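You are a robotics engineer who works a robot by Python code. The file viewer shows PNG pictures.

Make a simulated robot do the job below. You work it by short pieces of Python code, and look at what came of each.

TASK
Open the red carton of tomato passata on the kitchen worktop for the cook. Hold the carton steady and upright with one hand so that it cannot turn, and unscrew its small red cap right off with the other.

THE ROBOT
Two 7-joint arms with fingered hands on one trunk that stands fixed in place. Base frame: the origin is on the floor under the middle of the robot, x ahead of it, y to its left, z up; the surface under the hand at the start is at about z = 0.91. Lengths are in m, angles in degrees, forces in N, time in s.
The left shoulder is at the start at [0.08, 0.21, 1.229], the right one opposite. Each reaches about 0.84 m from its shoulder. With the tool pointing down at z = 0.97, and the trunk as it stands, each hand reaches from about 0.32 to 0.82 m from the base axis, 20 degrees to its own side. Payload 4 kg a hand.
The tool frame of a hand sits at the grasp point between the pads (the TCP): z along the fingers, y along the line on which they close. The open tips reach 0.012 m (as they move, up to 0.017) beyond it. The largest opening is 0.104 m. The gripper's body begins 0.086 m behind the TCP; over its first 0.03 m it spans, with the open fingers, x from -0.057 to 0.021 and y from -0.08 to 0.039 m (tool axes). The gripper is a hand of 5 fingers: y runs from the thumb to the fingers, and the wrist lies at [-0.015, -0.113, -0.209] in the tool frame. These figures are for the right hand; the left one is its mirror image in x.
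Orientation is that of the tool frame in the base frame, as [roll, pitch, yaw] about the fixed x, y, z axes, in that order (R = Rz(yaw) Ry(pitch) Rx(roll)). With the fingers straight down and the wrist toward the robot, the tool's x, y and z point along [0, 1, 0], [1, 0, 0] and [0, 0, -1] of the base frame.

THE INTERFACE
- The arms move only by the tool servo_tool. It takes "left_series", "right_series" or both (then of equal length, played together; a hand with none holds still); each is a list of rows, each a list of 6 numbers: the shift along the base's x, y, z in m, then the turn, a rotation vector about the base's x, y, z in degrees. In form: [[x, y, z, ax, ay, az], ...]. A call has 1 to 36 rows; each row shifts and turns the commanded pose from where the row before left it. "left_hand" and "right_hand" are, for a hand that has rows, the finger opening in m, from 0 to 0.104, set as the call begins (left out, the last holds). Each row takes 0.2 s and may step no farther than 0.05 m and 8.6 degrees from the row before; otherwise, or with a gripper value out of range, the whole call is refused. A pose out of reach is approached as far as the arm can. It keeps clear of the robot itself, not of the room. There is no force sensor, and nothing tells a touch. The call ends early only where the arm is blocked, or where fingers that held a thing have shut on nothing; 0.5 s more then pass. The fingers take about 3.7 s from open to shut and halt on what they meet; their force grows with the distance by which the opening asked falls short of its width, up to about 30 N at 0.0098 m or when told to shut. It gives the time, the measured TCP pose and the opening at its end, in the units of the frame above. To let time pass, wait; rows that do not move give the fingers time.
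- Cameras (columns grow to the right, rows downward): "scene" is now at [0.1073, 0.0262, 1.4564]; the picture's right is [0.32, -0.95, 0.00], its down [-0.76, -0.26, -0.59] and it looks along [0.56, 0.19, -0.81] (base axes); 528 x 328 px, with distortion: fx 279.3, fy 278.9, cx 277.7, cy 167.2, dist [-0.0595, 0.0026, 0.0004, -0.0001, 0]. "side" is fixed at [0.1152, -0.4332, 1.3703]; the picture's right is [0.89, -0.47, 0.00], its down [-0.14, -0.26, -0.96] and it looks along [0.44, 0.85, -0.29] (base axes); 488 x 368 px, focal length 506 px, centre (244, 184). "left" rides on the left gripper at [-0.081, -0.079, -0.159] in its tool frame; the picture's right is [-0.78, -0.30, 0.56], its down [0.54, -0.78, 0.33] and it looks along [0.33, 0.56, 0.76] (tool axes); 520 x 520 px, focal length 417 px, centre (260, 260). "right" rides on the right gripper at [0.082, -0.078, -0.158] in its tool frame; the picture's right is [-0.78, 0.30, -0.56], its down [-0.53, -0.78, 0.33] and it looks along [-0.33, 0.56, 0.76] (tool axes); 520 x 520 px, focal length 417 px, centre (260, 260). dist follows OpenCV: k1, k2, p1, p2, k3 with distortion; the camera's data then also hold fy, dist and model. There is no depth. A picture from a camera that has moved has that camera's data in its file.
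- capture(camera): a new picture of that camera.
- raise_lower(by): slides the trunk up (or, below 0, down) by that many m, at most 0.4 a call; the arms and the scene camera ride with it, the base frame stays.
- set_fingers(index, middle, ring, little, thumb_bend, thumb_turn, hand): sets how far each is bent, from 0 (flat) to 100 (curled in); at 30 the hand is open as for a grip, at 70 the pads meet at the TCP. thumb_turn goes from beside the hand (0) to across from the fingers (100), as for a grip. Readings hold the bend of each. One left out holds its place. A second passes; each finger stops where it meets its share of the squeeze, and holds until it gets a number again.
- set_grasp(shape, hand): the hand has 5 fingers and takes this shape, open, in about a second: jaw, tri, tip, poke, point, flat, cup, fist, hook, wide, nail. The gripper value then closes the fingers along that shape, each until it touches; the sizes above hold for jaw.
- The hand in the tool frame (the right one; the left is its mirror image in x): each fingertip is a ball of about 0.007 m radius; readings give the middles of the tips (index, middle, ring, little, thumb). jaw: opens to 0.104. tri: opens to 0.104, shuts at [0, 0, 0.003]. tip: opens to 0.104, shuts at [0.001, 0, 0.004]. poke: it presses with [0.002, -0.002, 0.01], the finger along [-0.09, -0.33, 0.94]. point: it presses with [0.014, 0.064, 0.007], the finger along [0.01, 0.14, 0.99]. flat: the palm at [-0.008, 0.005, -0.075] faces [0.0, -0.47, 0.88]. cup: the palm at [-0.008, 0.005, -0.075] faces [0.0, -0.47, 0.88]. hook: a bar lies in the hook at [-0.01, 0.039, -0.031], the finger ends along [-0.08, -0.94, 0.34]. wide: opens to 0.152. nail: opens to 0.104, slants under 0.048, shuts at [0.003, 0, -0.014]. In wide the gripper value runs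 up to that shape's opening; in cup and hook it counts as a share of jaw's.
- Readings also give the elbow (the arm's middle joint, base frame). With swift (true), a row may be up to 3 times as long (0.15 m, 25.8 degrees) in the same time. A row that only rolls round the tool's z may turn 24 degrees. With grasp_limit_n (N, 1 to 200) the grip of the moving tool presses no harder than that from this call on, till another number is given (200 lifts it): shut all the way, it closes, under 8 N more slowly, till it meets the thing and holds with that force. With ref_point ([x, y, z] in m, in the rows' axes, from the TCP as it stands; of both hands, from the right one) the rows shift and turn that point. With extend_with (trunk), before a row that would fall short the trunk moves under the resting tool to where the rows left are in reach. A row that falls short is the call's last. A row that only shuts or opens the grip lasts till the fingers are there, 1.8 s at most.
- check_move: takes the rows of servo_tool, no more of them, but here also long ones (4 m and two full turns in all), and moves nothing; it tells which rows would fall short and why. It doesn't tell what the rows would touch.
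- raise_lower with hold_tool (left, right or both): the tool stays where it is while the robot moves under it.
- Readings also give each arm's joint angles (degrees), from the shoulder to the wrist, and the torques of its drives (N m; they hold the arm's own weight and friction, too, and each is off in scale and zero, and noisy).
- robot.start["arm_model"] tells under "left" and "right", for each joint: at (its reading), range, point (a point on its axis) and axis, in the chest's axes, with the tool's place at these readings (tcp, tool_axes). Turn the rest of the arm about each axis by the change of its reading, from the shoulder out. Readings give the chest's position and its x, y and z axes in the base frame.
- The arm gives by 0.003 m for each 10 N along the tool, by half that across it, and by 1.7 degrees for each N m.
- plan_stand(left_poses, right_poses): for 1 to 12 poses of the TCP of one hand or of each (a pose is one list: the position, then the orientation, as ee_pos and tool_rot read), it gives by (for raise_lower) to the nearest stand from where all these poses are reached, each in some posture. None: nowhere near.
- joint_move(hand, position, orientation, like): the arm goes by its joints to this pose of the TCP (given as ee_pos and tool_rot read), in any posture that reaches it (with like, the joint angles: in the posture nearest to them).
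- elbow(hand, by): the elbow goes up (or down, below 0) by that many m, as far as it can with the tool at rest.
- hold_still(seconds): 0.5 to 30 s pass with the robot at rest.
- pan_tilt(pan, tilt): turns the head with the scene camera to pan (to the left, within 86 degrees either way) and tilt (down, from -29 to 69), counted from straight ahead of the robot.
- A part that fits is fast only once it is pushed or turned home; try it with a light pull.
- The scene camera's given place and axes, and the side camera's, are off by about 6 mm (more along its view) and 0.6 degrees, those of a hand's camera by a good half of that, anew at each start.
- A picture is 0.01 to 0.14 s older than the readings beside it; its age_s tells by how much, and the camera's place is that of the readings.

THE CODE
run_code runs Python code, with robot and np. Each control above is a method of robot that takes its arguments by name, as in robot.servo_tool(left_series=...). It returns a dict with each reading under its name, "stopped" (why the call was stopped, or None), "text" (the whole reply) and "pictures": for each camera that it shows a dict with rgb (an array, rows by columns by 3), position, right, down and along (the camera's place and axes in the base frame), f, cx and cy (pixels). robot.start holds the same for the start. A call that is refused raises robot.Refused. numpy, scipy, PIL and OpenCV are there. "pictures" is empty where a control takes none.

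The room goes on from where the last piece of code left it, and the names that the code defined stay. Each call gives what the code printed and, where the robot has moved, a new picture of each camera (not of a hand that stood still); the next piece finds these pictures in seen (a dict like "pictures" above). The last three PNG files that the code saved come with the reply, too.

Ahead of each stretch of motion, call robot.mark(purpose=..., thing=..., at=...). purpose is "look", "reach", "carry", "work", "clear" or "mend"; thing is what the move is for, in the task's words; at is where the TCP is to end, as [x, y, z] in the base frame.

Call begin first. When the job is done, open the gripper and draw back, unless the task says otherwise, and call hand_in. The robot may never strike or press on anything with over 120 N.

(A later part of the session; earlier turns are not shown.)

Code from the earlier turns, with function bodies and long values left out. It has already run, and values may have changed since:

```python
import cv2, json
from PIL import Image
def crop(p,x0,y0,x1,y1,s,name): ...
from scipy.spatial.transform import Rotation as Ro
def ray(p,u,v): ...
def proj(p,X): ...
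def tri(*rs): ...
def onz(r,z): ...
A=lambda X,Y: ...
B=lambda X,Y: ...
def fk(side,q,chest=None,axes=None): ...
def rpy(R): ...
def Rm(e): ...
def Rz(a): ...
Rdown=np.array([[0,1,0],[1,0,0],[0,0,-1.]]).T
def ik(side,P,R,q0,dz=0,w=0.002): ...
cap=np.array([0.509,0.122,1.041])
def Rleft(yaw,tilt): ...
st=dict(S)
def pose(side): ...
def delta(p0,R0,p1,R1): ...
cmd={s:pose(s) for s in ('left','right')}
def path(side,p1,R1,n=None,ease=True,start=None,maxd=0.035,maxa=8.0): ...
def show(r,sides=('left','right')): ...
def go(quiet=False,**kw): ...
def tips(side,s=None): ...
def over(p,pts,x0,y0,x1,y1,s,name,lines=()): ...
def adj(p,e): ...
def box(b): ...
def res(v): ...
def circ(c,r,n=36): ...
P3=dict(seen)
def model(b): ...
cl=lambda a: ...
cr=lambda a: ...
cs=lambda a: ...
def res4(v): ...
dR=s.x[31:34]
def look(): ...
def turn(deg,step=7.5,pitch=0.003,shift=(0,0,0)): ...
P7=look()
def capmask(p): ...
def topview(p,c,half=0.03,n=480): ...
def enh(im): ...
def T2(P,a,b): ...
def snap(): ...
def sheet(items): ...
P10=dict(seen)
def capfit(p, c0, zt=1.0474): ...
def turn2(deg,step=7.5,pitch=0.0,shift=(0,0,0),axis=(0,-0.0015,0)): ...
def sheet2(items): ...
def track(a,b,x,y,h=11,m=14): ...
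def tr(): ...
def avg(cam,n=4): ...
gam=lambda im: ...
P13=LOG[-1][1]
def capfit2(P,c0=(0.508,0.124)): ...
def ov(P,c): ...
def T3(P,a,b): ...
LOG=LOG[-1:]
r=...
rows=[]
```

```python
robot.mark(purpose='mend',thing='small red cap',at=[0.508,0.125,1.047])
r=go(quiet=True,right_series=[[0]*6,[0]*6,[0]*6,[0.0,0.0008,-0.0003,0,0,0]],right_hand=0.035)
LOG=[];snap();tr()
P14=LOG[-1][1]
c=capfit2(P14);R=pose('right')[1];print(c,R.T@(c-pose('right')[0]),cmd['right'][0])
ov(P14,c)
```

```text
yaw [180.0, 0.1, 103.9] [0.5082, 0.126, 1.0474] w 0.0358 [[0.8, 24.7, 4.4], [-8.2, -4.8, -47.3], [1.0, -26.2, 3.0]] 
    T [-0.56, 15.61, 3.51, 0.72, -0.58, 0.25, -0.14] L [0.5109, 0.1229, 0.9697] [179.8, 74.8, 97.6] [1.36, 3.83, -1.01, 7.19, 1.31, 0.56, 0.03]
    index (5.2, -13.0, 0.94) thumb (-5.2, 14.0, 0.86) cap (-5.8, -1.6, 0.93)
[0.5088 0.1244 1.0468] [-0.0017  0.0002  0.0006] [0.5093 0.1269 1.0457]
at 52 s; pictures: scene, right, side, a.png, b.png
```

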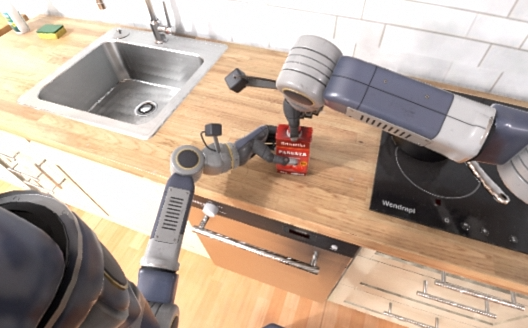

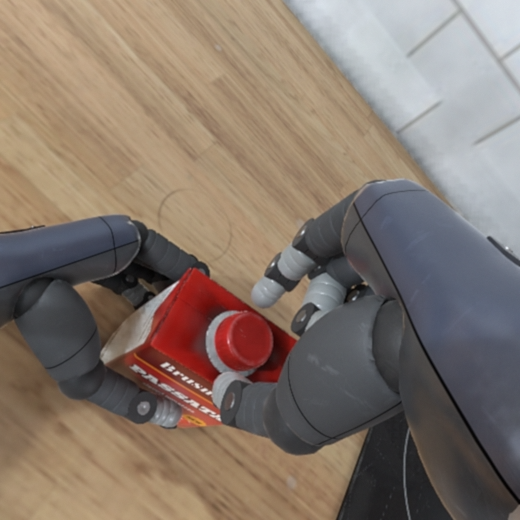

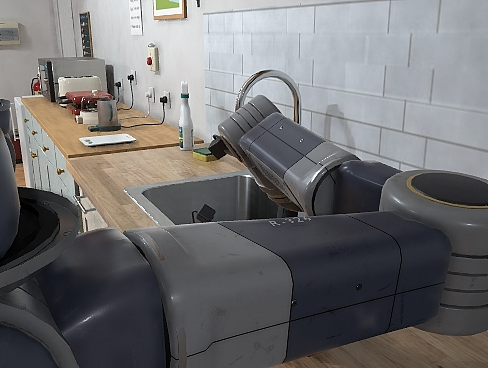

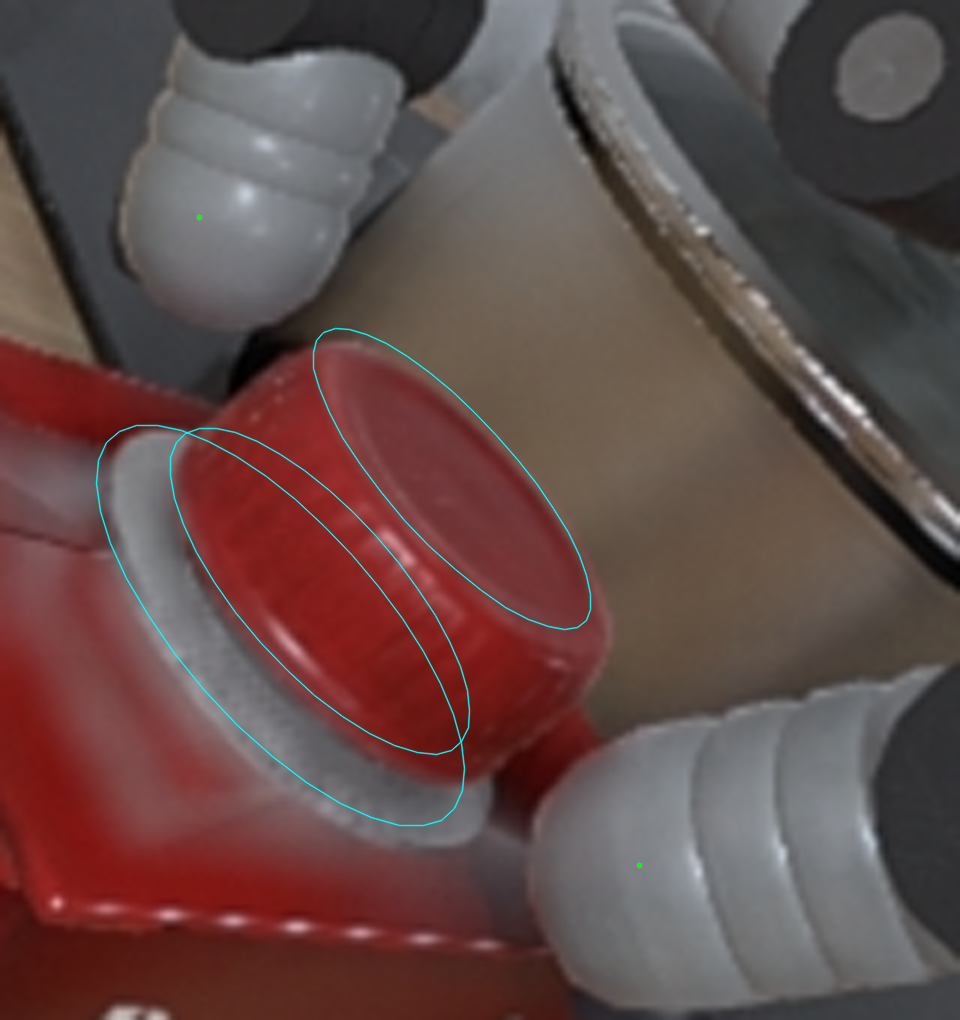

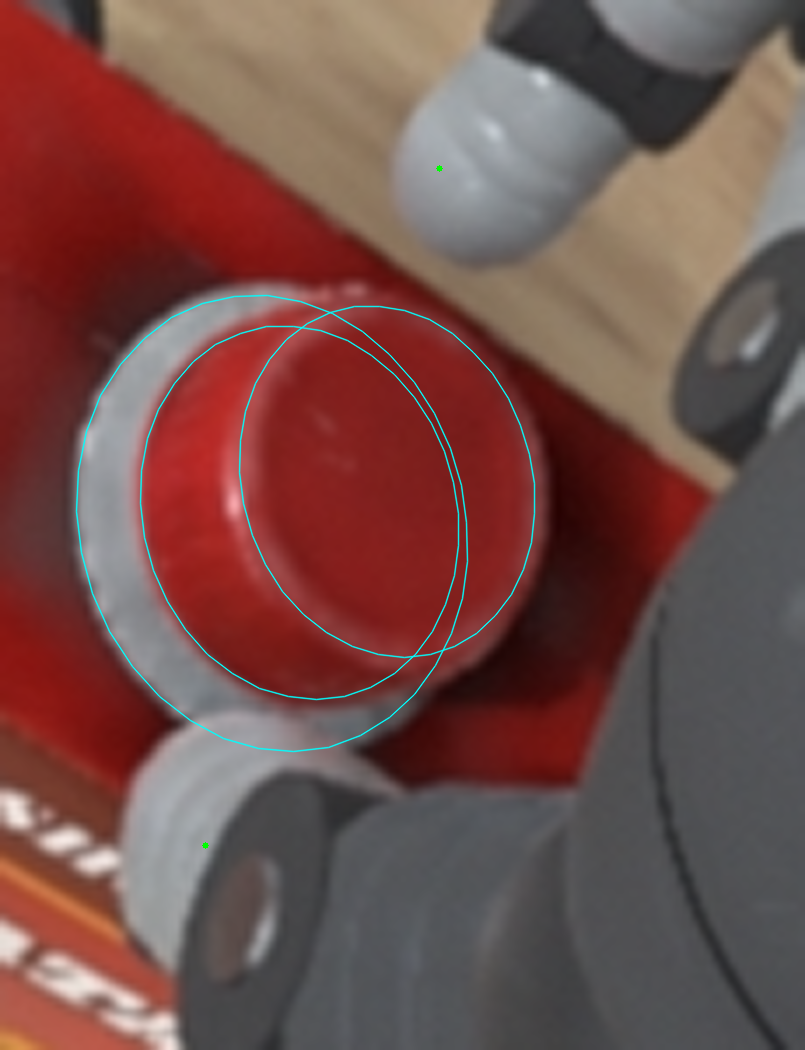

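```python
r=go(quiet=True,right_series=[[0]*6],right_hand=0.0,grasp_limit_n=2);print('F 2',r['time'],r['stopped']);snap();tr()
for F in (6,14,200):
    r=go(quiet=True,right_series=[[0]*6]*3,right_hand=0.0,grasp_limit_n=F);print('F',F,r['time'],r['stopped'],r['right_bend']);snap();tr()
def sheet3(items):
    a=[cv2.resize(np.ascontiguousarray(P['left']['rgb'][170:330,300:460]),(400,400),interpolation=cv2.INTER_CUBIC) for s,P in items]
    b=[cv2.resize(np.ascontiguousarray(P['right']['rgb'][275:405,185:315]),(400,400),interpolation=cv2.INTER_CUBIC) for s,P in items]
    Image.fromarray(np.vstack([np.hstack(a),np.hstack(b)])).save('a.png')
sheet3(LOG[-4:])
```

```text
F 2 53.1 None
yaw [180.0, 0.1, 103.9] [0.5082, 0.1261, 1.0471] w 0.0263 [[0.0, 18.1, 3.8], [-7.8, -2.8, -49.9], [0.2, -20.6, 2.4]] 
    T [-1.1, 16.17, 3.57, 1.28, -0.47, 0.2, -0.17] L [0.5107, 0.1227, 0.9697] [179.8, 74.8, 97.5] [1.67, 3.22, -0.78, 7.4, 1.16, 0.77, 0.01]
    index (1.4, -2.8, 0.96) thumb (-0.6, 4.6, 0.88) cap (-5.6, -0.8, 0.93)
F 6 54.2 None [61.0, 100.0, 100.0, 100.0, 60.0, 100.0]
yaw [180.0, 0.1, 103.9] [0.5081, 0.1262, 1.0473] w 0.023 [[-0.7, 16.3, 4.0], [-8.2, -3.6, -58.8], [0.2, -19.9, 3.2]] 
    T [-0.87, 16.28, 3.64, 1.47, -0.4, 0.23, -0.17] L [0.5107, 0.1227, 0.9697] [179.8, 74.8, 97.5] [1.56, 4.4, -0.47, 7.27, 1.27, 0.87, 0.02]
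    index (1.2, -1.6, 0.96) thumb (-0.2, 1.6, 0.87) cap (-5.4, -0.8, 0.93)
F 14 55.0 None [62.0, 100.0, 100.0, 100.0, 61.0, 100.0]
yaw [180.0, 0.1, 103.9] [0.5079, 0.1262, 1.0469] w 0.0216 [[-0.7, 16.3, 4.0], [-7.4, -2.0, -59.4], [-0.6, -18.4, 1.1]] 
    T [-0.61, 16.37, 3.93, 1.36, -0.51, 0.21, -0.13] L [0.5107, 0.1227, 0.9697] [179.8, 74.8, 97.5] [1.48, 4.0, -0.32, 7.45, 1.24, 0.91, 0.03]
    index (0.6, -0.6, 0.96) thumb (1.0, 0.2, 0.89) cap (-4.8, -1.0, 0.93)
F 200 55.8 None [62.0, 100.0, 100.0, 100.0, 61.0, 100.0]
yaw [180.0, 0.1, 103.9] [0.508, 0.126, 1.0458] w 0.0179 [[0.3, 17.2, 4.2], [-7.4, -2.0, -59.4], [0.3, -17.7, 1.3]] 
    T [-0.87, 16.95, 4.37, 1.13, -0.66, 0.36, -0.08] L [0.5109, 0.1229, 0.9697] [179.8, 74.8, 97.5] [1.8, 3.96, -0.55, 7.32, 1.19, 0.79, 0.03]
    index (-0.4, -0.6, 0.96) thumb (2.6, -5.0, 0.85) cap (-5.0, -2.6, 0.94)
at 56 s; pictures: scene, right, side, a.png
```

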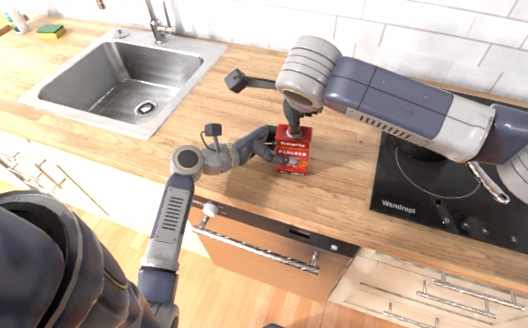

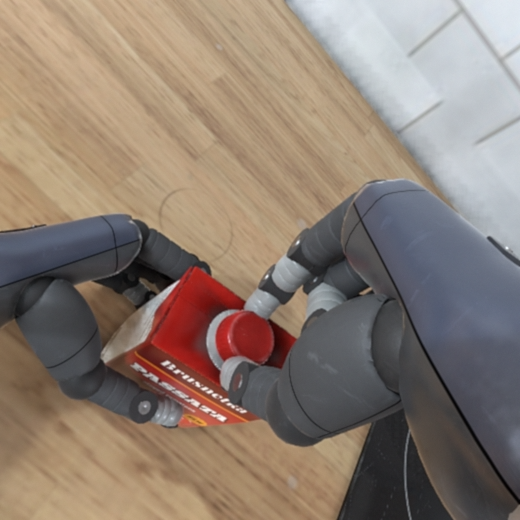

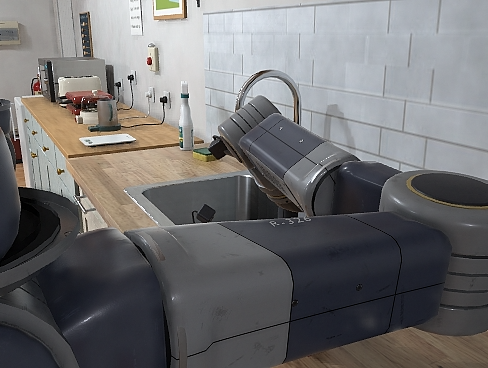

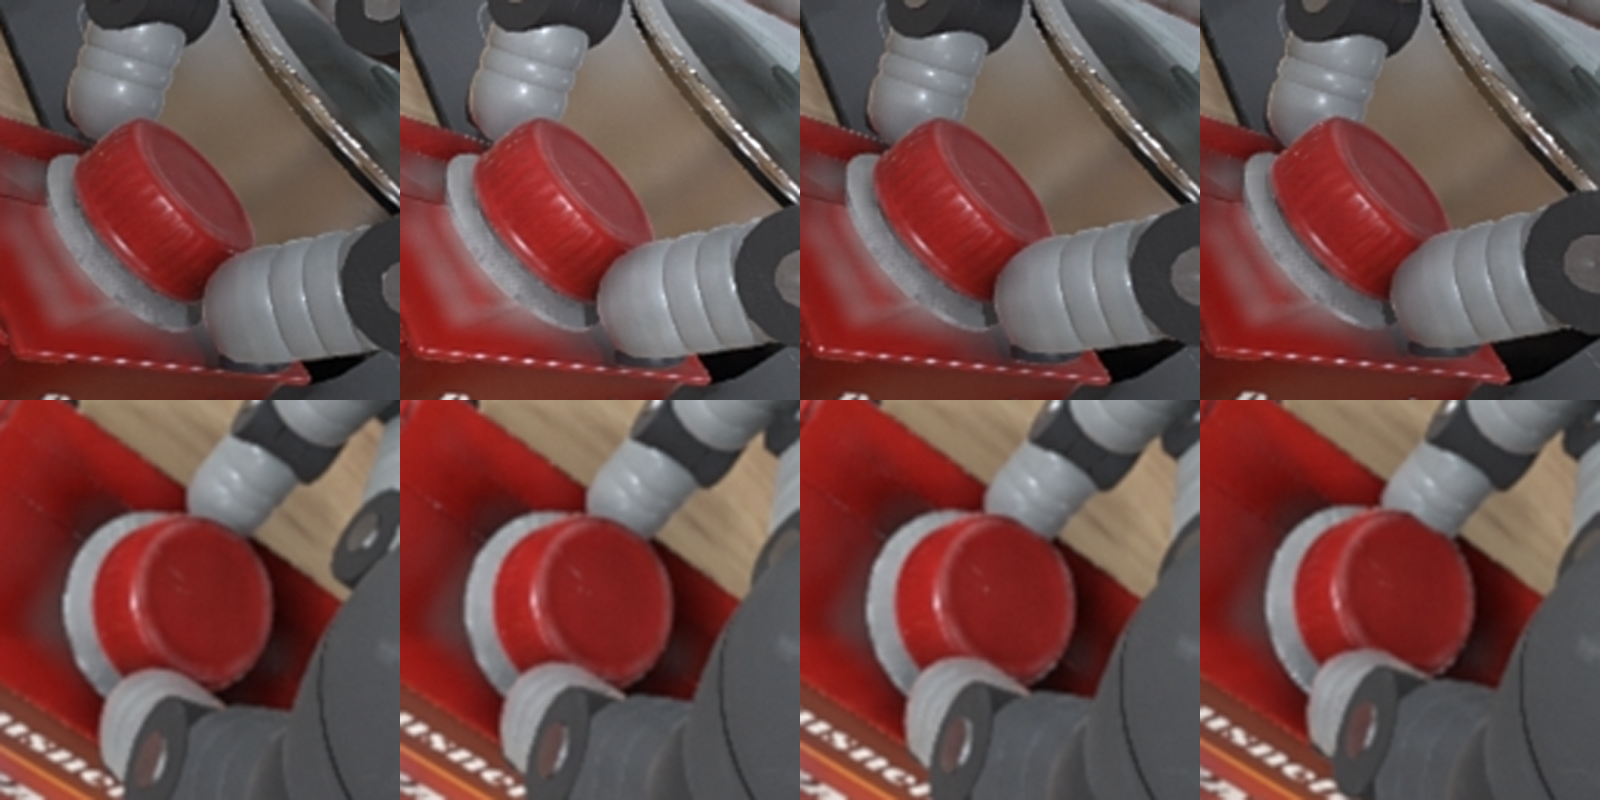

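```python
robot.mark(purpose='work',thing='small red cap',at=[0.508,0.126,1.046])
LOG=LOG[-1:]
r=go(quiet=True,right_series=turn2(24,8,axis=(0.0005,-0.0005,0)));print(r['stopped'])
f=snap();tr()
def sheet4(items):
    rows=[]
    for s_,P in items:
        z=s_['right_ee_pos'][2]+0.0005
        c,b=capfit(P['right'],s_['right_ee_pos'],z)
        a=topview(P['right'],c,0.015,400);e=enh(a);cv2.line(e,(0,200),(399,200),(255,0,0),1);cv2.line(e,(200,0),(200,399),(255,0,0),1)
        t=cv2.resize(np.ascontiguousarray(P['right']['rgb'][260:410,175:325]),(400,400),interpolation=cv2.INTER_CUBIC)
        l=cv2.resize(np.ascontiguousarray(P['left']['rgb'][140:380,230:470]),(400,400),interpolation=cv2.INTER_CUBIC)
        rows.append(np.vstack([l,t,e]))
    Image.fromarray(np.hstack(rows)).save('a.png')
sheet4(LOG)
```

```text
None
yaw [179.7, -0.2, 127.7] [0.5084, 0.1248, 1.0491] w 0.0179 [[-0.2, 16.4, 4.6], [-7.4, -2.0, -59.4], [9.0, -16.9, 1.2]] 
    T [-1.84, 14.15, 3.53, 1.9, 0.19, 0.81, -0.21] L [0.511, 0.1232, 0.9704] [179.1, 74.8, 97.2] [0.81, 2.95, -1.91, 7.1, 1.05, 0.29, 0.01]
    index (1.0, 0.2, 0.94) thumb (-10.0, -14.0, 0.69) cap (-12.2, -9.4, 0.84)
at 57 s; pictures: scene, right, side, a.png
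```

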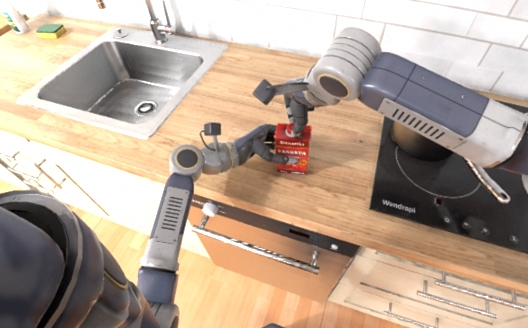

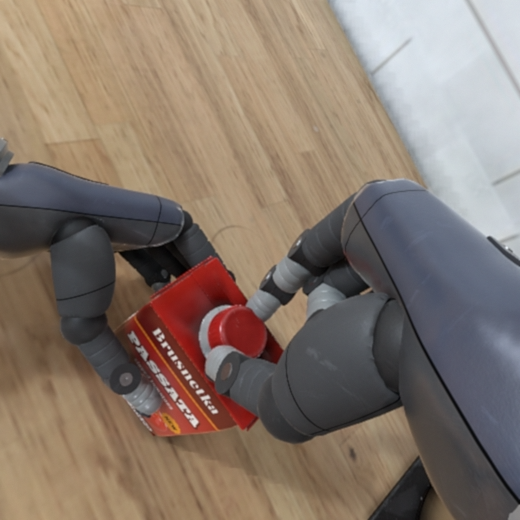

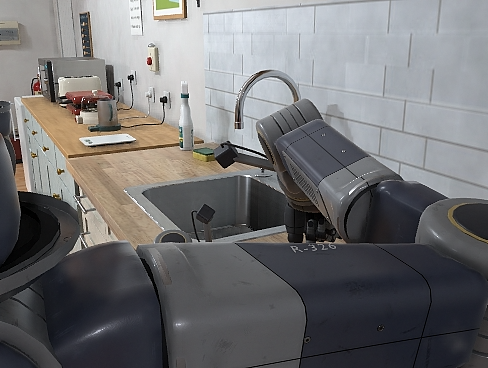

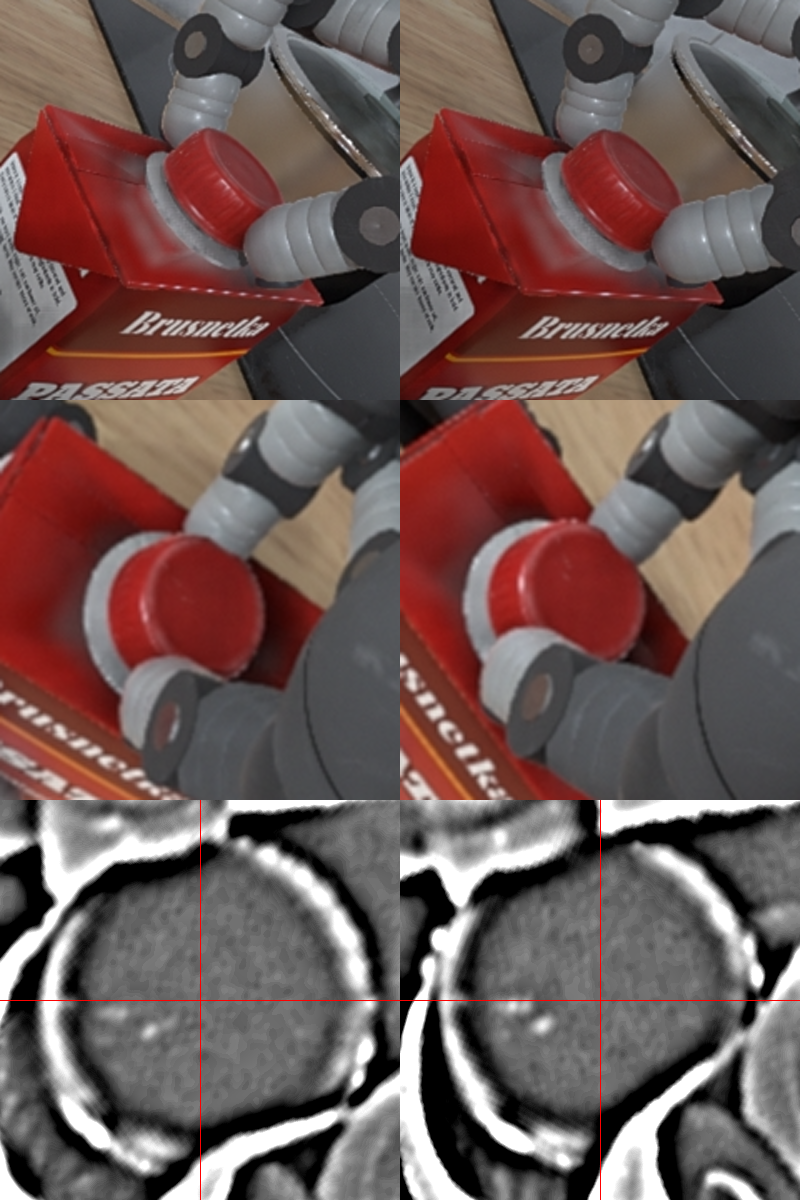

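```python
robot.mark(purpose='mend',thing='small red cap',at=st['right_ee_pos'])
def torq(n=2):
    T=[np.r_[st['left_joint torques'],st['right_joint torques']]]
    for i in range(n):
        r=robot.hold_still(seconds=0.5);st.update(r);T.append(np.r_[st['left_joint torques'],st['right_joint torques']])
    return np.array(T)
def jac(side,X):
    q=np.array(st[side+'_joint angles']);p,R,_=fk(side,q);J=[];off=X-np.array(st[side+'_ee_pos'])
    for i in range(7):
        q2=q.copy();q2[i]+=0.01;p2,R2,_=fk(side,q2)
        w=Ro.from_matrix(R2@R.T).as_rotvec()/np.radians(0.01);J.append(np.r_[(p2-p)/np.radians(0.01)+np.cross(w,off),w])
    return np.array(J)
print(st['right_bend'])
Ta=torq();snap();tr()
r=go(quiet=True,right_series=[[0]*6],right_hand=0.04)
Tb=torq();snap();tr()
print(Ta);print(Tb);dT=Ta.mean(0)-Tb.mean(0);print(dT)
X=np.array([0.509,0.125,1.042]);Jm=np.vstack([-jac('left',X),jac('right',X)]);print(Jm)
sg=np.array([.4,.6,.4,.4,.12,.12,.04]*2)
w_,*_=np.linalg.lstsq(Jm/sg[:,None],dT/sg,rcond=None);print(w_,np.sqrt(np.diag(np.linalg.inv((Jm/sg[:,None]).T@(Jm/sg[:,None])))))
sheet4(LOG[-3:])
```

```text
[62.0, 100.0, 100.0, 100.0, 61.0, 97.0]
yaw [179.9, -0.3, 127.6] [0.508, 0.1261, 1.0466] w 0.018 [[0.2, 17.7, 3.9], [-7.4, -2.0, -59.4], [3.9, -16.5, 2.5]] 
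    T [-1.48, 15.25, 3.94, 0.74, -0.34, 0.68, -0.21] L [0.5112, 0.1227, 0.9699] [179.1, 74.8, 97.3] [0.65, 3.79, -1.78, 6.91, 1.36, 0.12, 0.04]
    index (1.6, -1.2, 0.93) thumb (-2.8, -14.0, 0.71) cap (-7.0, -6.6, 0.88)
yaw [179.8, -0.3, 128.0] [0.5082, 0.1265, 1.0465] w 0.0394 [[-0.2, 26.7, 4.1], [-8.9, -4.1, -48.3], [0.8, -27.6, 2.4]] 
    T [-0.46, 15.68, 3.91, 1.1, -0.41, 0.48, -0.17] L [0.5091, 0.1227, 0.9701] [179.5, 74.9, 97.2] [1.45, 3.8, -1.09, 7.71, 1.49, 0.6, 0.02]
    index (8.6, -14.0, 0.85) thumb (-5.6, 14.0, 0.72) cap (-4.8, -2.4, 0.93)
[[ 0.81  2.95 -1.91  7.1   1.05  0.29  0.01 -1.84 14.15  3.53  1.9   0.19  0.81 -0.21]
 [ 0.75  3.16 -1.8   6.92  1.1   0.32  0.01 -2.04 14.32  3.67  1.99  0.06  0.83 -0.23]
 [ 0.65  3.79 -1.78  6.91  1.36  0.12  0.04 -1.48 15.25  3.94  0.74 -0.34  0.68 -0.21]]
[[ 1.1   4.02 -1.    7.7   1.44  0.57  0.06 -0.86 15.52  3.78  0.75 -0.38  0.43 -0.16]
 [ 1.16  3.61 -0.37  7.61  1.45  0.6   0.06 -0.68 15.79  3.43  1.36 -0.37  0.49 -0.14]
 [ 1.45  3.8  -1.09  7.71  1.49  0.6   0.02 -0.46 15.68  3.91  1.1  -0.41  0.48 -0.17]]
[-0.5    -0.51   -1.01   -0.6967 -0.29   -0.3467 -0.0267 -1.12   -1.09    0.0067  0.4733  0.3567  0.3067 -0.06  ]
[[-0.0858 -0.4275 -0.     -0.      0.     -1.    ]
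 [-0.0836 -0.1657 -0.116  -0.8927  0.4506 -0.0001]
 [-0.1126 -0.4073 -0.0709  0.076   0.1505 -0.9857]
 [ 0.1243  0.0813 -0.378  -0.2387  0.9625  0.1285]
 [ 0.0445 -0.002  -0.2075  0.9563  0.2101  0.2031]
 [-0.1577 -0.132  -0.075   0.1085  0.3898 -0.9145]
 [-0.0602 -0.0515 -0.0349  0.7021 -0.6813 -0.2071]
 [ 0.3342 -0.4256 -0.     -0.      0.     -1.    ]
 [ 0.1849 -0.0135  0.4001 -0.0728 -0.9973 -0.    ]
 [ 0.0257  0.1692  0.3641  0.9967 -0.0727 -0.0365]
 [-0.3472  0.1311  0.028   0.0258 -0.1431  0.9894]
 [-0.2167  0.0578 -0.0608  0.2202  0.9662  0.134 ]
 [ 0.0215  0.2198  0.0926  0.8776 -0.2563  0.4052]
 [-0.0151  0.0367  0.0083  0.4766  0.3759 -0.7947]]
[-1.3579  1.7325  0.3956 -0.0944 -0.1023  0.0927] [0.3816 0.594  0.5795 0.1037 0.0979 0.0944]
at 60 s; pictures: scene, right, side, a.png
```

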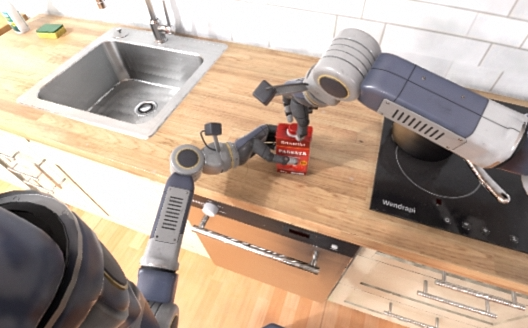

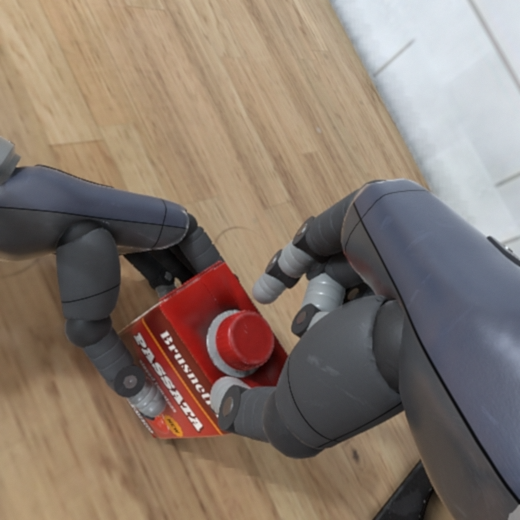

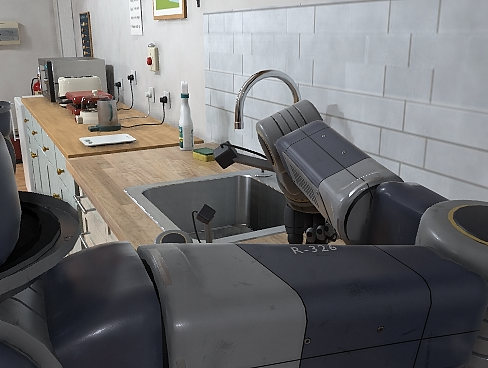

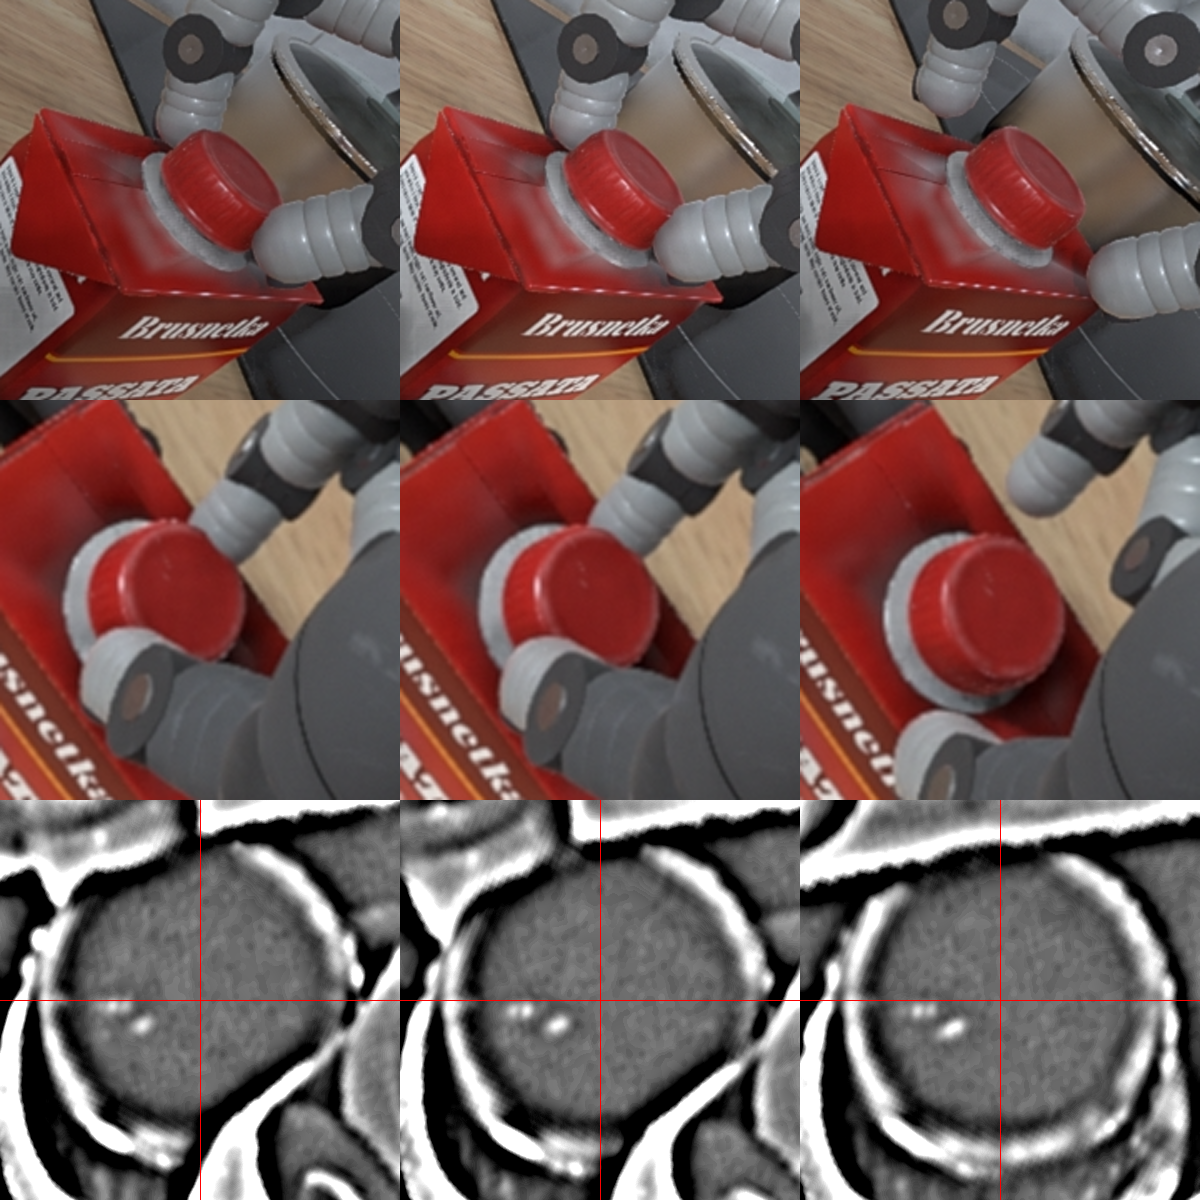

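```python
P15=LOG[-1][1]
rows=[]
for P in (P3,P7,P10,P13,P14,P15):
    c,b=capfit(P['right'],[0.508,0.124],1.0468)
    a=topview(P['right'],c,0.014,300);e=enh(a)
    for ang in (0,10,20,30): cv2.line(e,(int(150-135*np.cos(np.radians(ang))),int(150+135*np.sin(np.radians(ang)))),(int(150-150*np.cos(np.radians(ang))),int(150+150*np.sin(np.radians(ang)))),(255,0,0),1)
    cv2.line(e,(0,150),(299,150),(255,0,0),1);cv2.line(e,(150,0),(150,299),(255,0,0),1)
    rows.append(np.vstack([e,topview(P['right'],[c[0],c[1],1.0325],0.045,300)]))
Image.fromarray(np.vstack([np.hstack(rows[:3]),np.hstack(rows[3:])])).save('a.png')
def Rtilt(th,beta): return Rz(th)@Rdown@Ro.from_euler('y',beta,degrees=True).as_matrix()   # beta>0: little finger down
q0=np.array(st['right_joint angles'])
for beta in (45,60,-55):
    print('beta',beta,Rtilt(0,beta)[:,2],Rtilt(0,beta)[:,0])
    for seq in (range(40,-61,-20),range(40,181,20)):
        q=q0.copy()
        for b_ in np.linspace(0,beta,5): q,e,pts=ik('right',cap,Rtilt(40,b_),q)
        for th in seq:
            q,e,pts=ik('right',cap,Rtilt(th,beta),q)
            print(th,q.round(0),round(e,2),'elbow',pts[3].round(2),'wrist',pts[5].round(2),'cam',(cap+Rtilt(th,beta)@[0.082,-0.078,-0.158]).round(2))
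```

```text
beta 45 [ 0.      0.7071 -0.7071] [0.     0.7071 0.7071]
40 [ 14.  66. -65.  70.  93. -59.  16.] 0.0 elbow [ 0.34 -0.29  1.1 ] wrist [ 0.52 -0.07  1.18] cam [0.48 0.03 1.21]
20 [ 19.  60. -66.  87.  64. -54.  51.] 0.0 elbow [ 0.31 -0.31  1.07] wrist [ 0.46 -0.07  1.18] cam [0.45 0.04 1.21]
0 [ 15.  53. -64.  98.  32. -63.  82.] 0.0 elbow [ 0.3  -0.29  1.04] wrist [ 0.4  -0.04  1.18] cam [0.43 0.07 1.21]
-20 [  5.  51. -64. 101.   9. -79. 106.] 0.0 elbow [ 0.3  -0.25  1.03] wrist [0.35 0.01 1.18] cam [0.42 0.1  1.21]
-40 [ -8.  53. -63.  95.  -4. -98. 124.] 0.0 elbow [ 0.31 -0.19  1.04] wrist [0.32 0.07 1.18] cam [0.41 0.13 1.21]
-60 [ -21.   58.  -59.   82.   -9. -113.  139.] 0.0 elbow [ 0.32 -0.14  1.06] wrist [0.31 0.14 1.18] cam [0.42 0.16 1.21]
40 [ 14.  66. -65.  70.  93. -59.  16.] 0.0 elbow [ 0.34 -0.29  1.1 ] wrist [ 0.52 -0.07  1.18] cam [0.48 0.03 1.21]
60 [  3.  71. -58.  46. 106. -77. -11.] 0.0 elbow [ 0.36 -0.24  1.12] wrist [ 0.59 -0.06  1.18] cam [0.52 0.03 1.21]
80 [-17.  84. -55.   4. 109. -98. -41.] 0.13 elbow [ 0.37 -0.14  1.19] wrist [ 0.64 -0.02  1.18] cam [0.55 0.04 1.21]
100 [ -20.   85.  -54.    4.  104. -105.  -52.] 3.97 elbow [ 0.37 -0.12  1.19] wrist [0.64 0.01 1.19] cam [0.58 0.05 1.21]
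120 [ -23.   87.  -53.    4.   96. -112.  -65.] 7.24 elbow [ 0.36 -0.11  1.2 ] wrist [0.62 0.04 1.21] cam [0.59 0.08 1.21]
140 [ -28.   92. -131.    5.  162. -113.  -83.] 9.75 elbow [ 0.35 -0.08  1.25] wrist [0.6  0.09 1.23] cam [0.6  0.11 1.21]
160 [ -33.   95. -145.   11.  161. -113. -102.] 11.24 elbow [ 0.33 -0.06  1.27] wrist [0.56 0.14 1.24] cam [0.6  0.15 1.21]
180 [ -38.   97. -145.   15.  144. -113. -121.] 11.14 elbow [ 0.32 -0.03  1.28] wrist [0.51 0.19 1.23] cam [0.59 0.18 1.21]
beta 60 [ 0.     0.866 -0.5  ] [0.    0.5   0.866]
40 [ 14.  59. -58.  64. 103. -61.   9.] 0.0 elbow [ 0.32 -0.29  1.07] wrist [ 0.54 -0.1   1.13] cam [ 0.51 -0.    1.19]
20 [ 21.  49. -61.  85.  74. -47.  40.] 0.0 elbow [ 0.28 -0.3   1.03] wrist [ 0.47 -0.09  1.13] cam [0.47 0.01 1.19]
0 [ 16.  36. -55.  99.  32. -51.  72.] 0.0 elbow [ 0.24 -0.27  0.98] wrist [ 0.4  -0.07  1.13] cam [0.43 0.03 1.19]
-20 [  4.  30. -52. 104.  -4. -62. 100.] 0.0 elbow [ 0.22 -0.23  0.96] wrist [ 0.34 -0.02  1.13] cam [0.4  0.06 1.19]
-40 [-11.  34. -52. 100. -27. -81. 124.] 0.0 elbow [ 0.24 -0.2   0.97] wrist [0.3  0.05 1.13] cam [0.39 0.1  1.19]
-60 [ -26.   42.  -49.   87.  -36. -101.  140.] 0.0 elbow [ 0.26 -0.14  1.  ] wrist [0.29 0.13 1.13] cam [0.39 0.14 1.19]
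40 [ 14.  59. -58.  64. 103. -61.   9.] 0.0 elbow [ 0.32 -0.29  1.07] wrist [ 0.54 -0.1   1.13] cam [ 0.51 -0.    1.19]
60 [ -1.  69. -52.  34. 114. -83. -15.] 0.0 elbow [ 0.36 -0.22  1.11] wrist [ 0.62 -0.07  1.13] cam [0.55 0.01 1.19]
80 [ -15.   80.  -50.    4.  113. -101.  -35.] 2.28 elbow [ 0.37 -0.15  1.17] wrist [ 0.65 -0.04  1.14] cam [0.59 0.03 1.19]
100 [ -18.   82.  -49.    4.  106. -108.  -43.] 6.53 elbow [ 0.36 -0.13  1.18] wrist [ 0.64 -0.01  1.16] cam [0.62 0.06 1.19]
120 [ -22.   87. -115.    4.  162. -113.  -56.] 10.19 elbow [ 0.36 -0.11  1.22] wrist [0.63 0.03 1.19] cam [0.63 0.1  1.19]
140 [ -26.   91. -129.    9.  162. -113.  -72.] 13.29 elbow [ 0.36 -0.09  1.25] wrist [0.6  0.09 1.21] cam [0.63 0.15 1.19]
160 [ -33.   96. -145.   15.  158. -113.  -94.] 14.81 elbow [ 0.33 -0.06  1.28] wrist [0.55 0.15 1.23] cam [0.62 0.19 1.19]
180 [ -40.   96. -145.   19.  137. -113. -115.] 14.22 elbow [ 0.31 -0.03  1.28] wrist [0.49 0.21 1.21] cam [0.59 0.22 1.19]
beta -55 [ 0.     -0.8192 -0.5736] [ 0.      0.5736 -0.8192]
40 [ -23.   95. -108.   74.   39.  -93.   43.] 0.0 elbow [ 0.36 -0.11  1.26] wrist [0.32 0.17 1.17] cam [0.34 0.21 1.06]
20 [ -34.   91. -107.   52.   44. -103.   44.] 0.0 elbow [ 0.34 -0.06  1.24] wrist [0.35 0.24 1.17] cam [0.38 0.26 1.06]
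0 [ -50.   87. -106.   15.   45. -106.   40.] 0.0 elbow [0.29 0.01 1.22] wrist [0.4  0.28 1.17] cam [0.43 0.3  1.06]
-20 [ -53.   86. -103.    4.   47. -110.   46.] 3.42 elbow [0.28 0.02 1.21] wrist [0.42 0.28 1.19] cam [0.5  0.31 1.06]
-40 [ -50.   89. -145.    4.   98. -113.   58.] 7.09 elbow [0.28 0.01 1.24] wrist [0.45 0.26 1.2 ] cam [0.56 0.31 1.06]
-60 [ -43.   94. -145.   12.  113. -113.   78.] 10.69 elbow [ 0.31 -0.02  1.27] wrist [0.49 0.22 1.22] cam [0.62 0.28 1.06]
40 [ -23.   95. -108.   74.   39.  -93.   43.] 0.0 elbow [ 0.36 -0.11  1.26] wrist [0.32 0.17 1.17] cam [0.34 0.21 1.06]
60 [ -11.   98. -110.   90.   33.  -78.   39.] 0.0 elbow [ 0.37 -0.17  1.28] wrist [0.31 0.11 1.17] cam [0.32 0.14 1.06]
80 [   1.  100. -111.  100.   26.  -56.   33.] 0.0 elbow [ 0.37 -0.24  1.29] wrist [0.33 0.04 1.17] cam [0.32 0.08 1.06]
100 [  12.  103. -113.  101.   21.  -28.   25.] 0.0 elbow [ 0.36 -0.29  1.3 ] wrist [ 0.37 -0.02  1.17] cam [0.35 0.01 1.06]
120 [  17.  105. -117.   94.   16.    3.   21.] 0.0 elbow [ 0.35 -0.31  1.32] wrist [ 0.42 -0.06  1.17] cam [ 0.4  -0.03  1.06]
140 [  16.  104. -120.   79.   10.   34.   17.] 0.0 elbow [ 0.35 -0.3   1.31] wrist [ 0.49 -0.08  1.17] cam [ 0.46 -0.06  1.06]
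160 [   9.   99. -122.   59.    5.   64.   12.] 0.0 elbow [ 0.37 -0.27  1.29] wrist [ 0.56 -0.07  1.17] cam [ 0.52 -0.07  1.06]
180 [  -5.   92. -123.   29.    1.   95.    5.] 0.0 elbow [ 0.38 -0.2   1.25] wrist [ 0.62 -0.04  1.17] cam [ 0.59 -0.05  1.06]
at 60 s; pictures: a.png
```

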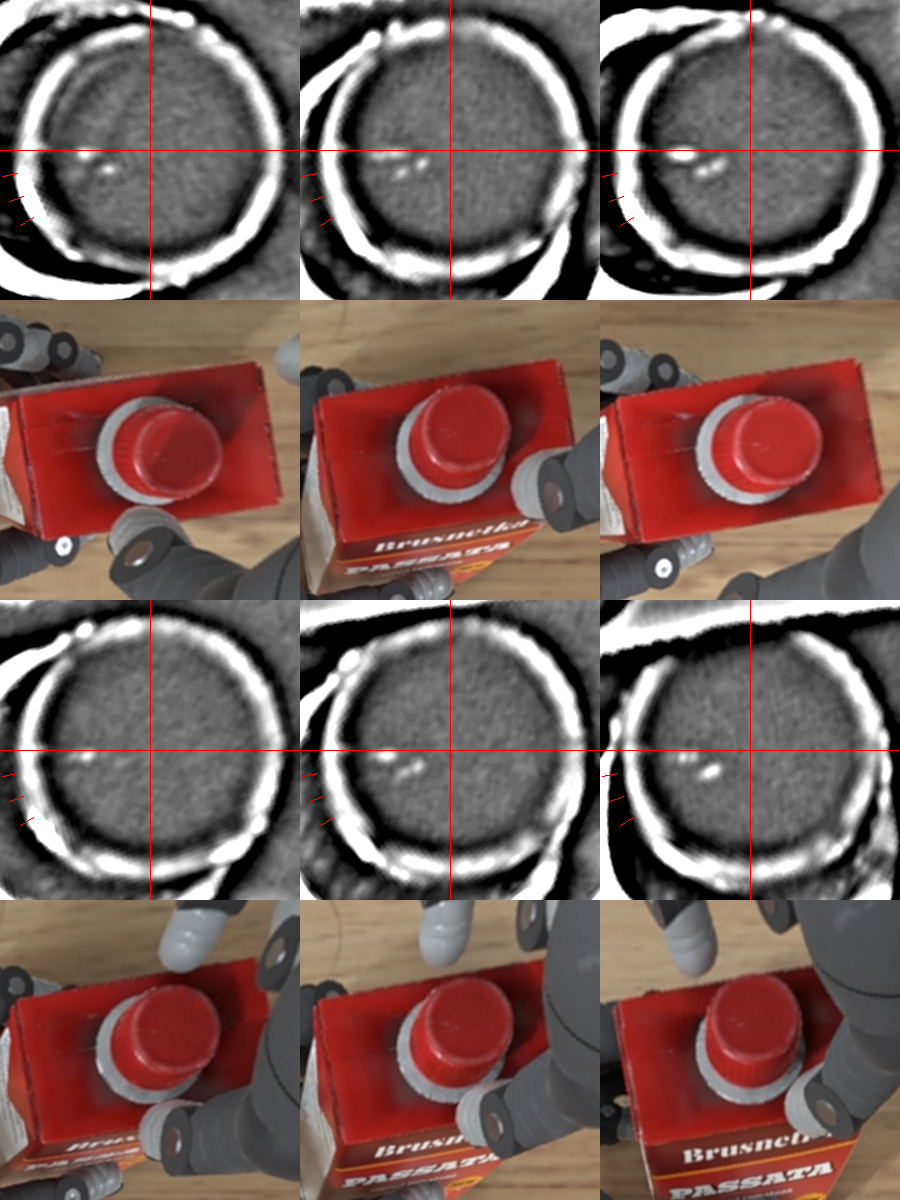

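```python
PC=np.array([0,-0.0005,0.0033])
R2=Rtilt(75,-60);X=np.array([0.5092,0.1255,1.0415])
tgt=X+[0,0,0.008]-R2@PC
rows=path('right',tgt,R2,maxa=7)
for i in range(3): rows[i][2]+=0.002;rows[-1-i][2]-=0.002
print(len(rows))
ck=robot.check_move(right_series=rows+[[0,0,-0.008,0,0,0]]+[[0,0,0,0,0,8]]*13);print(ck['text'])
if ck['text'].startswith('every'):
    robot.mark(purpose='mend',thing='small red cap',at=(X-R2@PC).tolist())
    r=go(right_series=rows)
    LOG=[];snap();P16=LOG[-1][1]
    ov(P16,np.array([0.5088,0.1252,1.0439])-dR)
```

```text
12
every row is in reach
right fingertips at the last pose, as now bent (base frame): [[0.478, 0.13, 1.042], [0.508, 0.089, 1.076], [0.511, 0.091, 1.093], [0.512, 0.091, 1.106], [0.533, 0.128, 1.041]]
t 63.3 stopped None chest [0.0031, 0.0016, 1.2305]
  right ee_pos [0.5045, 0.1255, 1.0517]
  right tool_rot [179.9, 59.9, 165.0]
  right gripper_width 0.0394
  right bend [53.0, 93.0, 95.0, 96.0, 53.0, 100.0]
  right fingertips [[-0.0002, 0.0267, 0.0041], [-0.0089, -0.0041, -0.0483], [-0.0251, -0.0071, -0.0548], [-0.0362, -0.0081, -0.0616], [0.0008, -0.0276, 0.0024]]
  right joint angles [-3.1, 96.7, -108.7, 99.6, 22.2, -69.1, 32.1]
  right joint torques [-0.75, 14.54, 3.6, 0.38, -0.78, -0.26, -0.07]
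  right elbow [0.3781, -0.2102, 1.2696]
yaw [179.9, 59.9, 165.0] [0.5045, 0.1255, 1.0517] w 0.0394 [[-0.2, 26.7, 4.1], [-8.9, -4.1, -48.3], [0.8, -27.6, 2.4]] 
    T [-0.75, 14.54, 3.6, 0.38, -0.78, -0.26, -0.07] L [0.5093, 0.1227, 0.97] [179.1, 74.9, 96.8] [1.49, 3.64, -0.7, 7.82, 1.43, 0.56, 0.03]
at 63 s; pictures: scene, right, side, a.png, b.png
```

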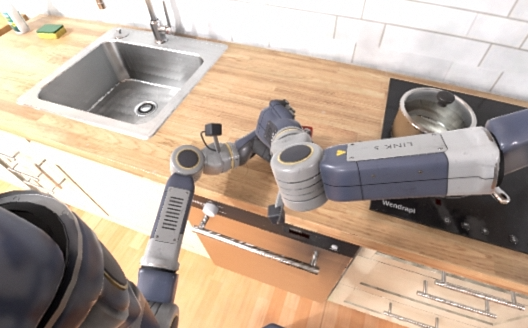

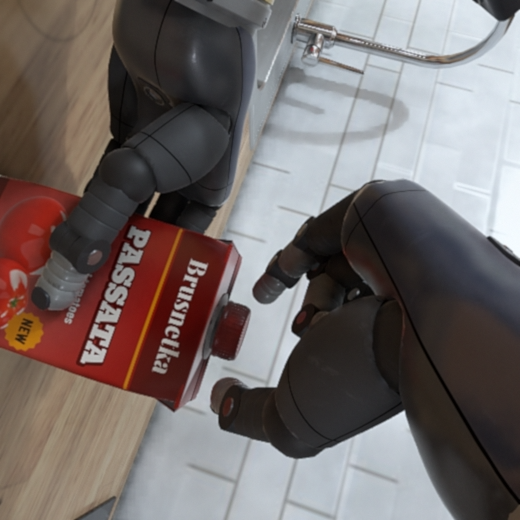

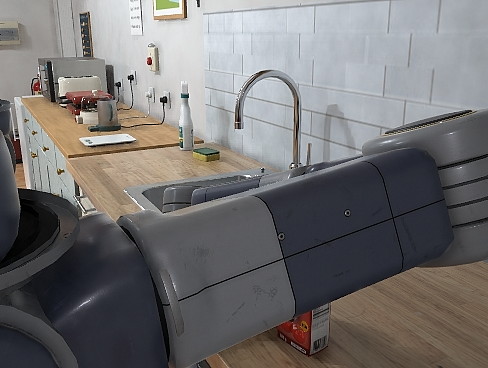

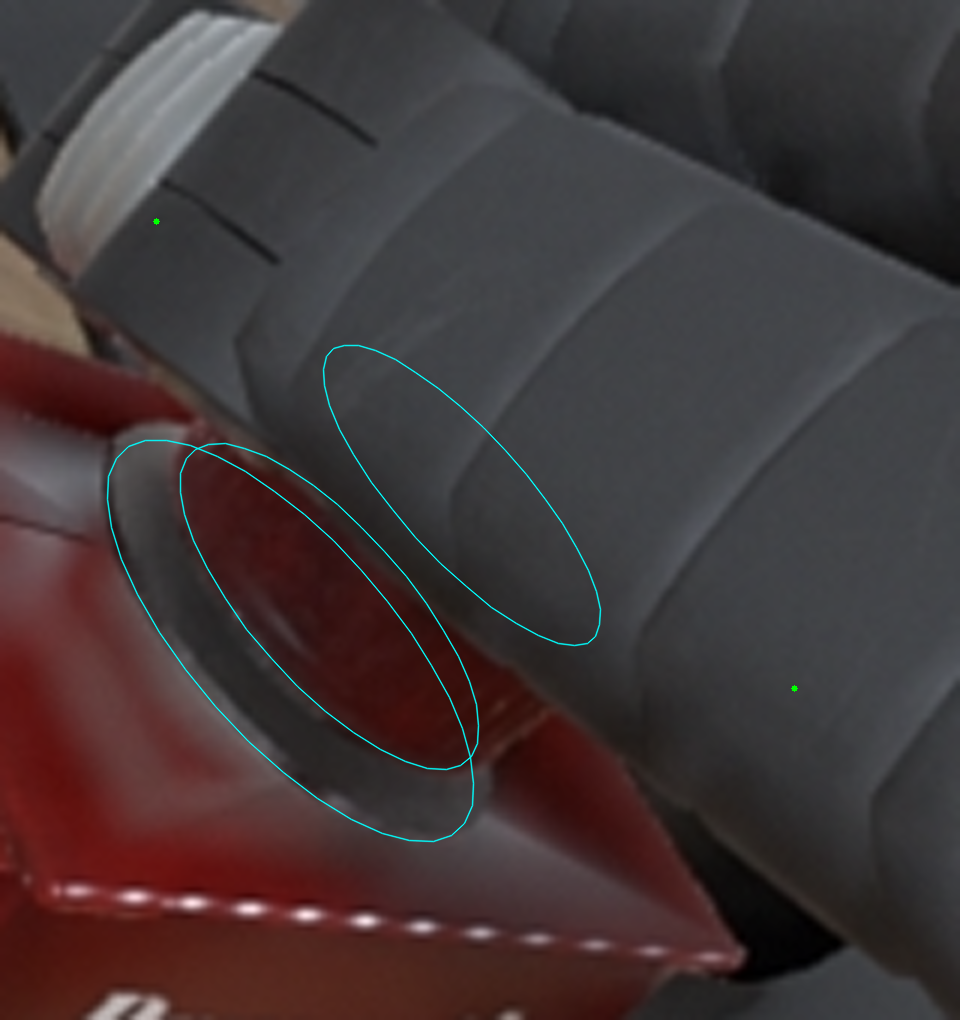

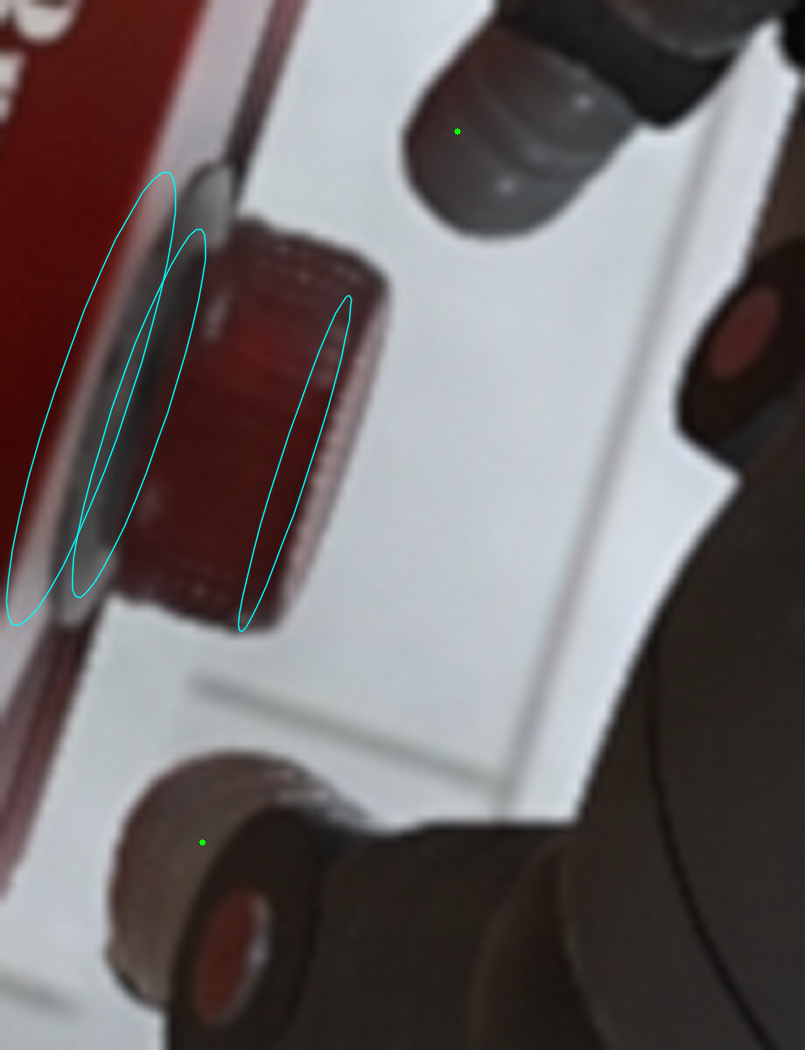

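```python
r=go(right_series=path('right',cmd['right'][0]+[0,0,-0.008],cmd['right'][1],n=3),right_hand=0.034)
LOG=[];snap();P17=LOG[-1][1]
crop(gam(P17['right']['rgb']),150,220,350,430,5,'a.png')
crop(gam(P17['left']['rgb']),200,100,520,420,3,'b.png')
```

```text
t 64.4 stopped None chest [0.0031, 0.0016, 1.2305]
  right ee_pos [0.5047, 0.1242, 1.0426]
  right tool_rot [179.8, 59.9, 164.7]
  right gripper_width 0.0309
  right bend [55.0, 93.0, 95.0, 96.0, 58.0, 100.0]
  right fingertips [[0.0003, 0.0252, 0.0028], [-0.0089, -0.0048, -0.0471], [-0.0251, -0.0071, -0.0548], [-0.0362, -0.0081, -0.0616], [-0.0002, -0.0249, 0.0032]]
  right joint angles [-3.1, 95.6, -109.4, 99.5, 20.9, -69.1, 32.8]
  right joint torques [-0.44, 14.3, 3.8, 0.78, -0.75, -0.22, -0.11]
  right elbow [0.3795, -0.2119, 1.2621]
yaw [179.8, 59.9, 164.7] [0.5047, 0.1242, 1.0426] w 0.0309 [[0.3, 25.2, 2.8], [-8.9, -4.8, -47.1], [-0.2, -24.9, 3.2]] 
    T [-0.44, 14.3, 3.8, 0.78, -0.75, -0.22, -0.11] L [0.5091, 0.1227, 0.9699] [179.1, 74.9, 96.9] [1.79, 3.92, -0.8, 7.62, 1.43, 0.61, 0.11]
at 64 s; pictures: scene, right, side, a.png, b.png
```

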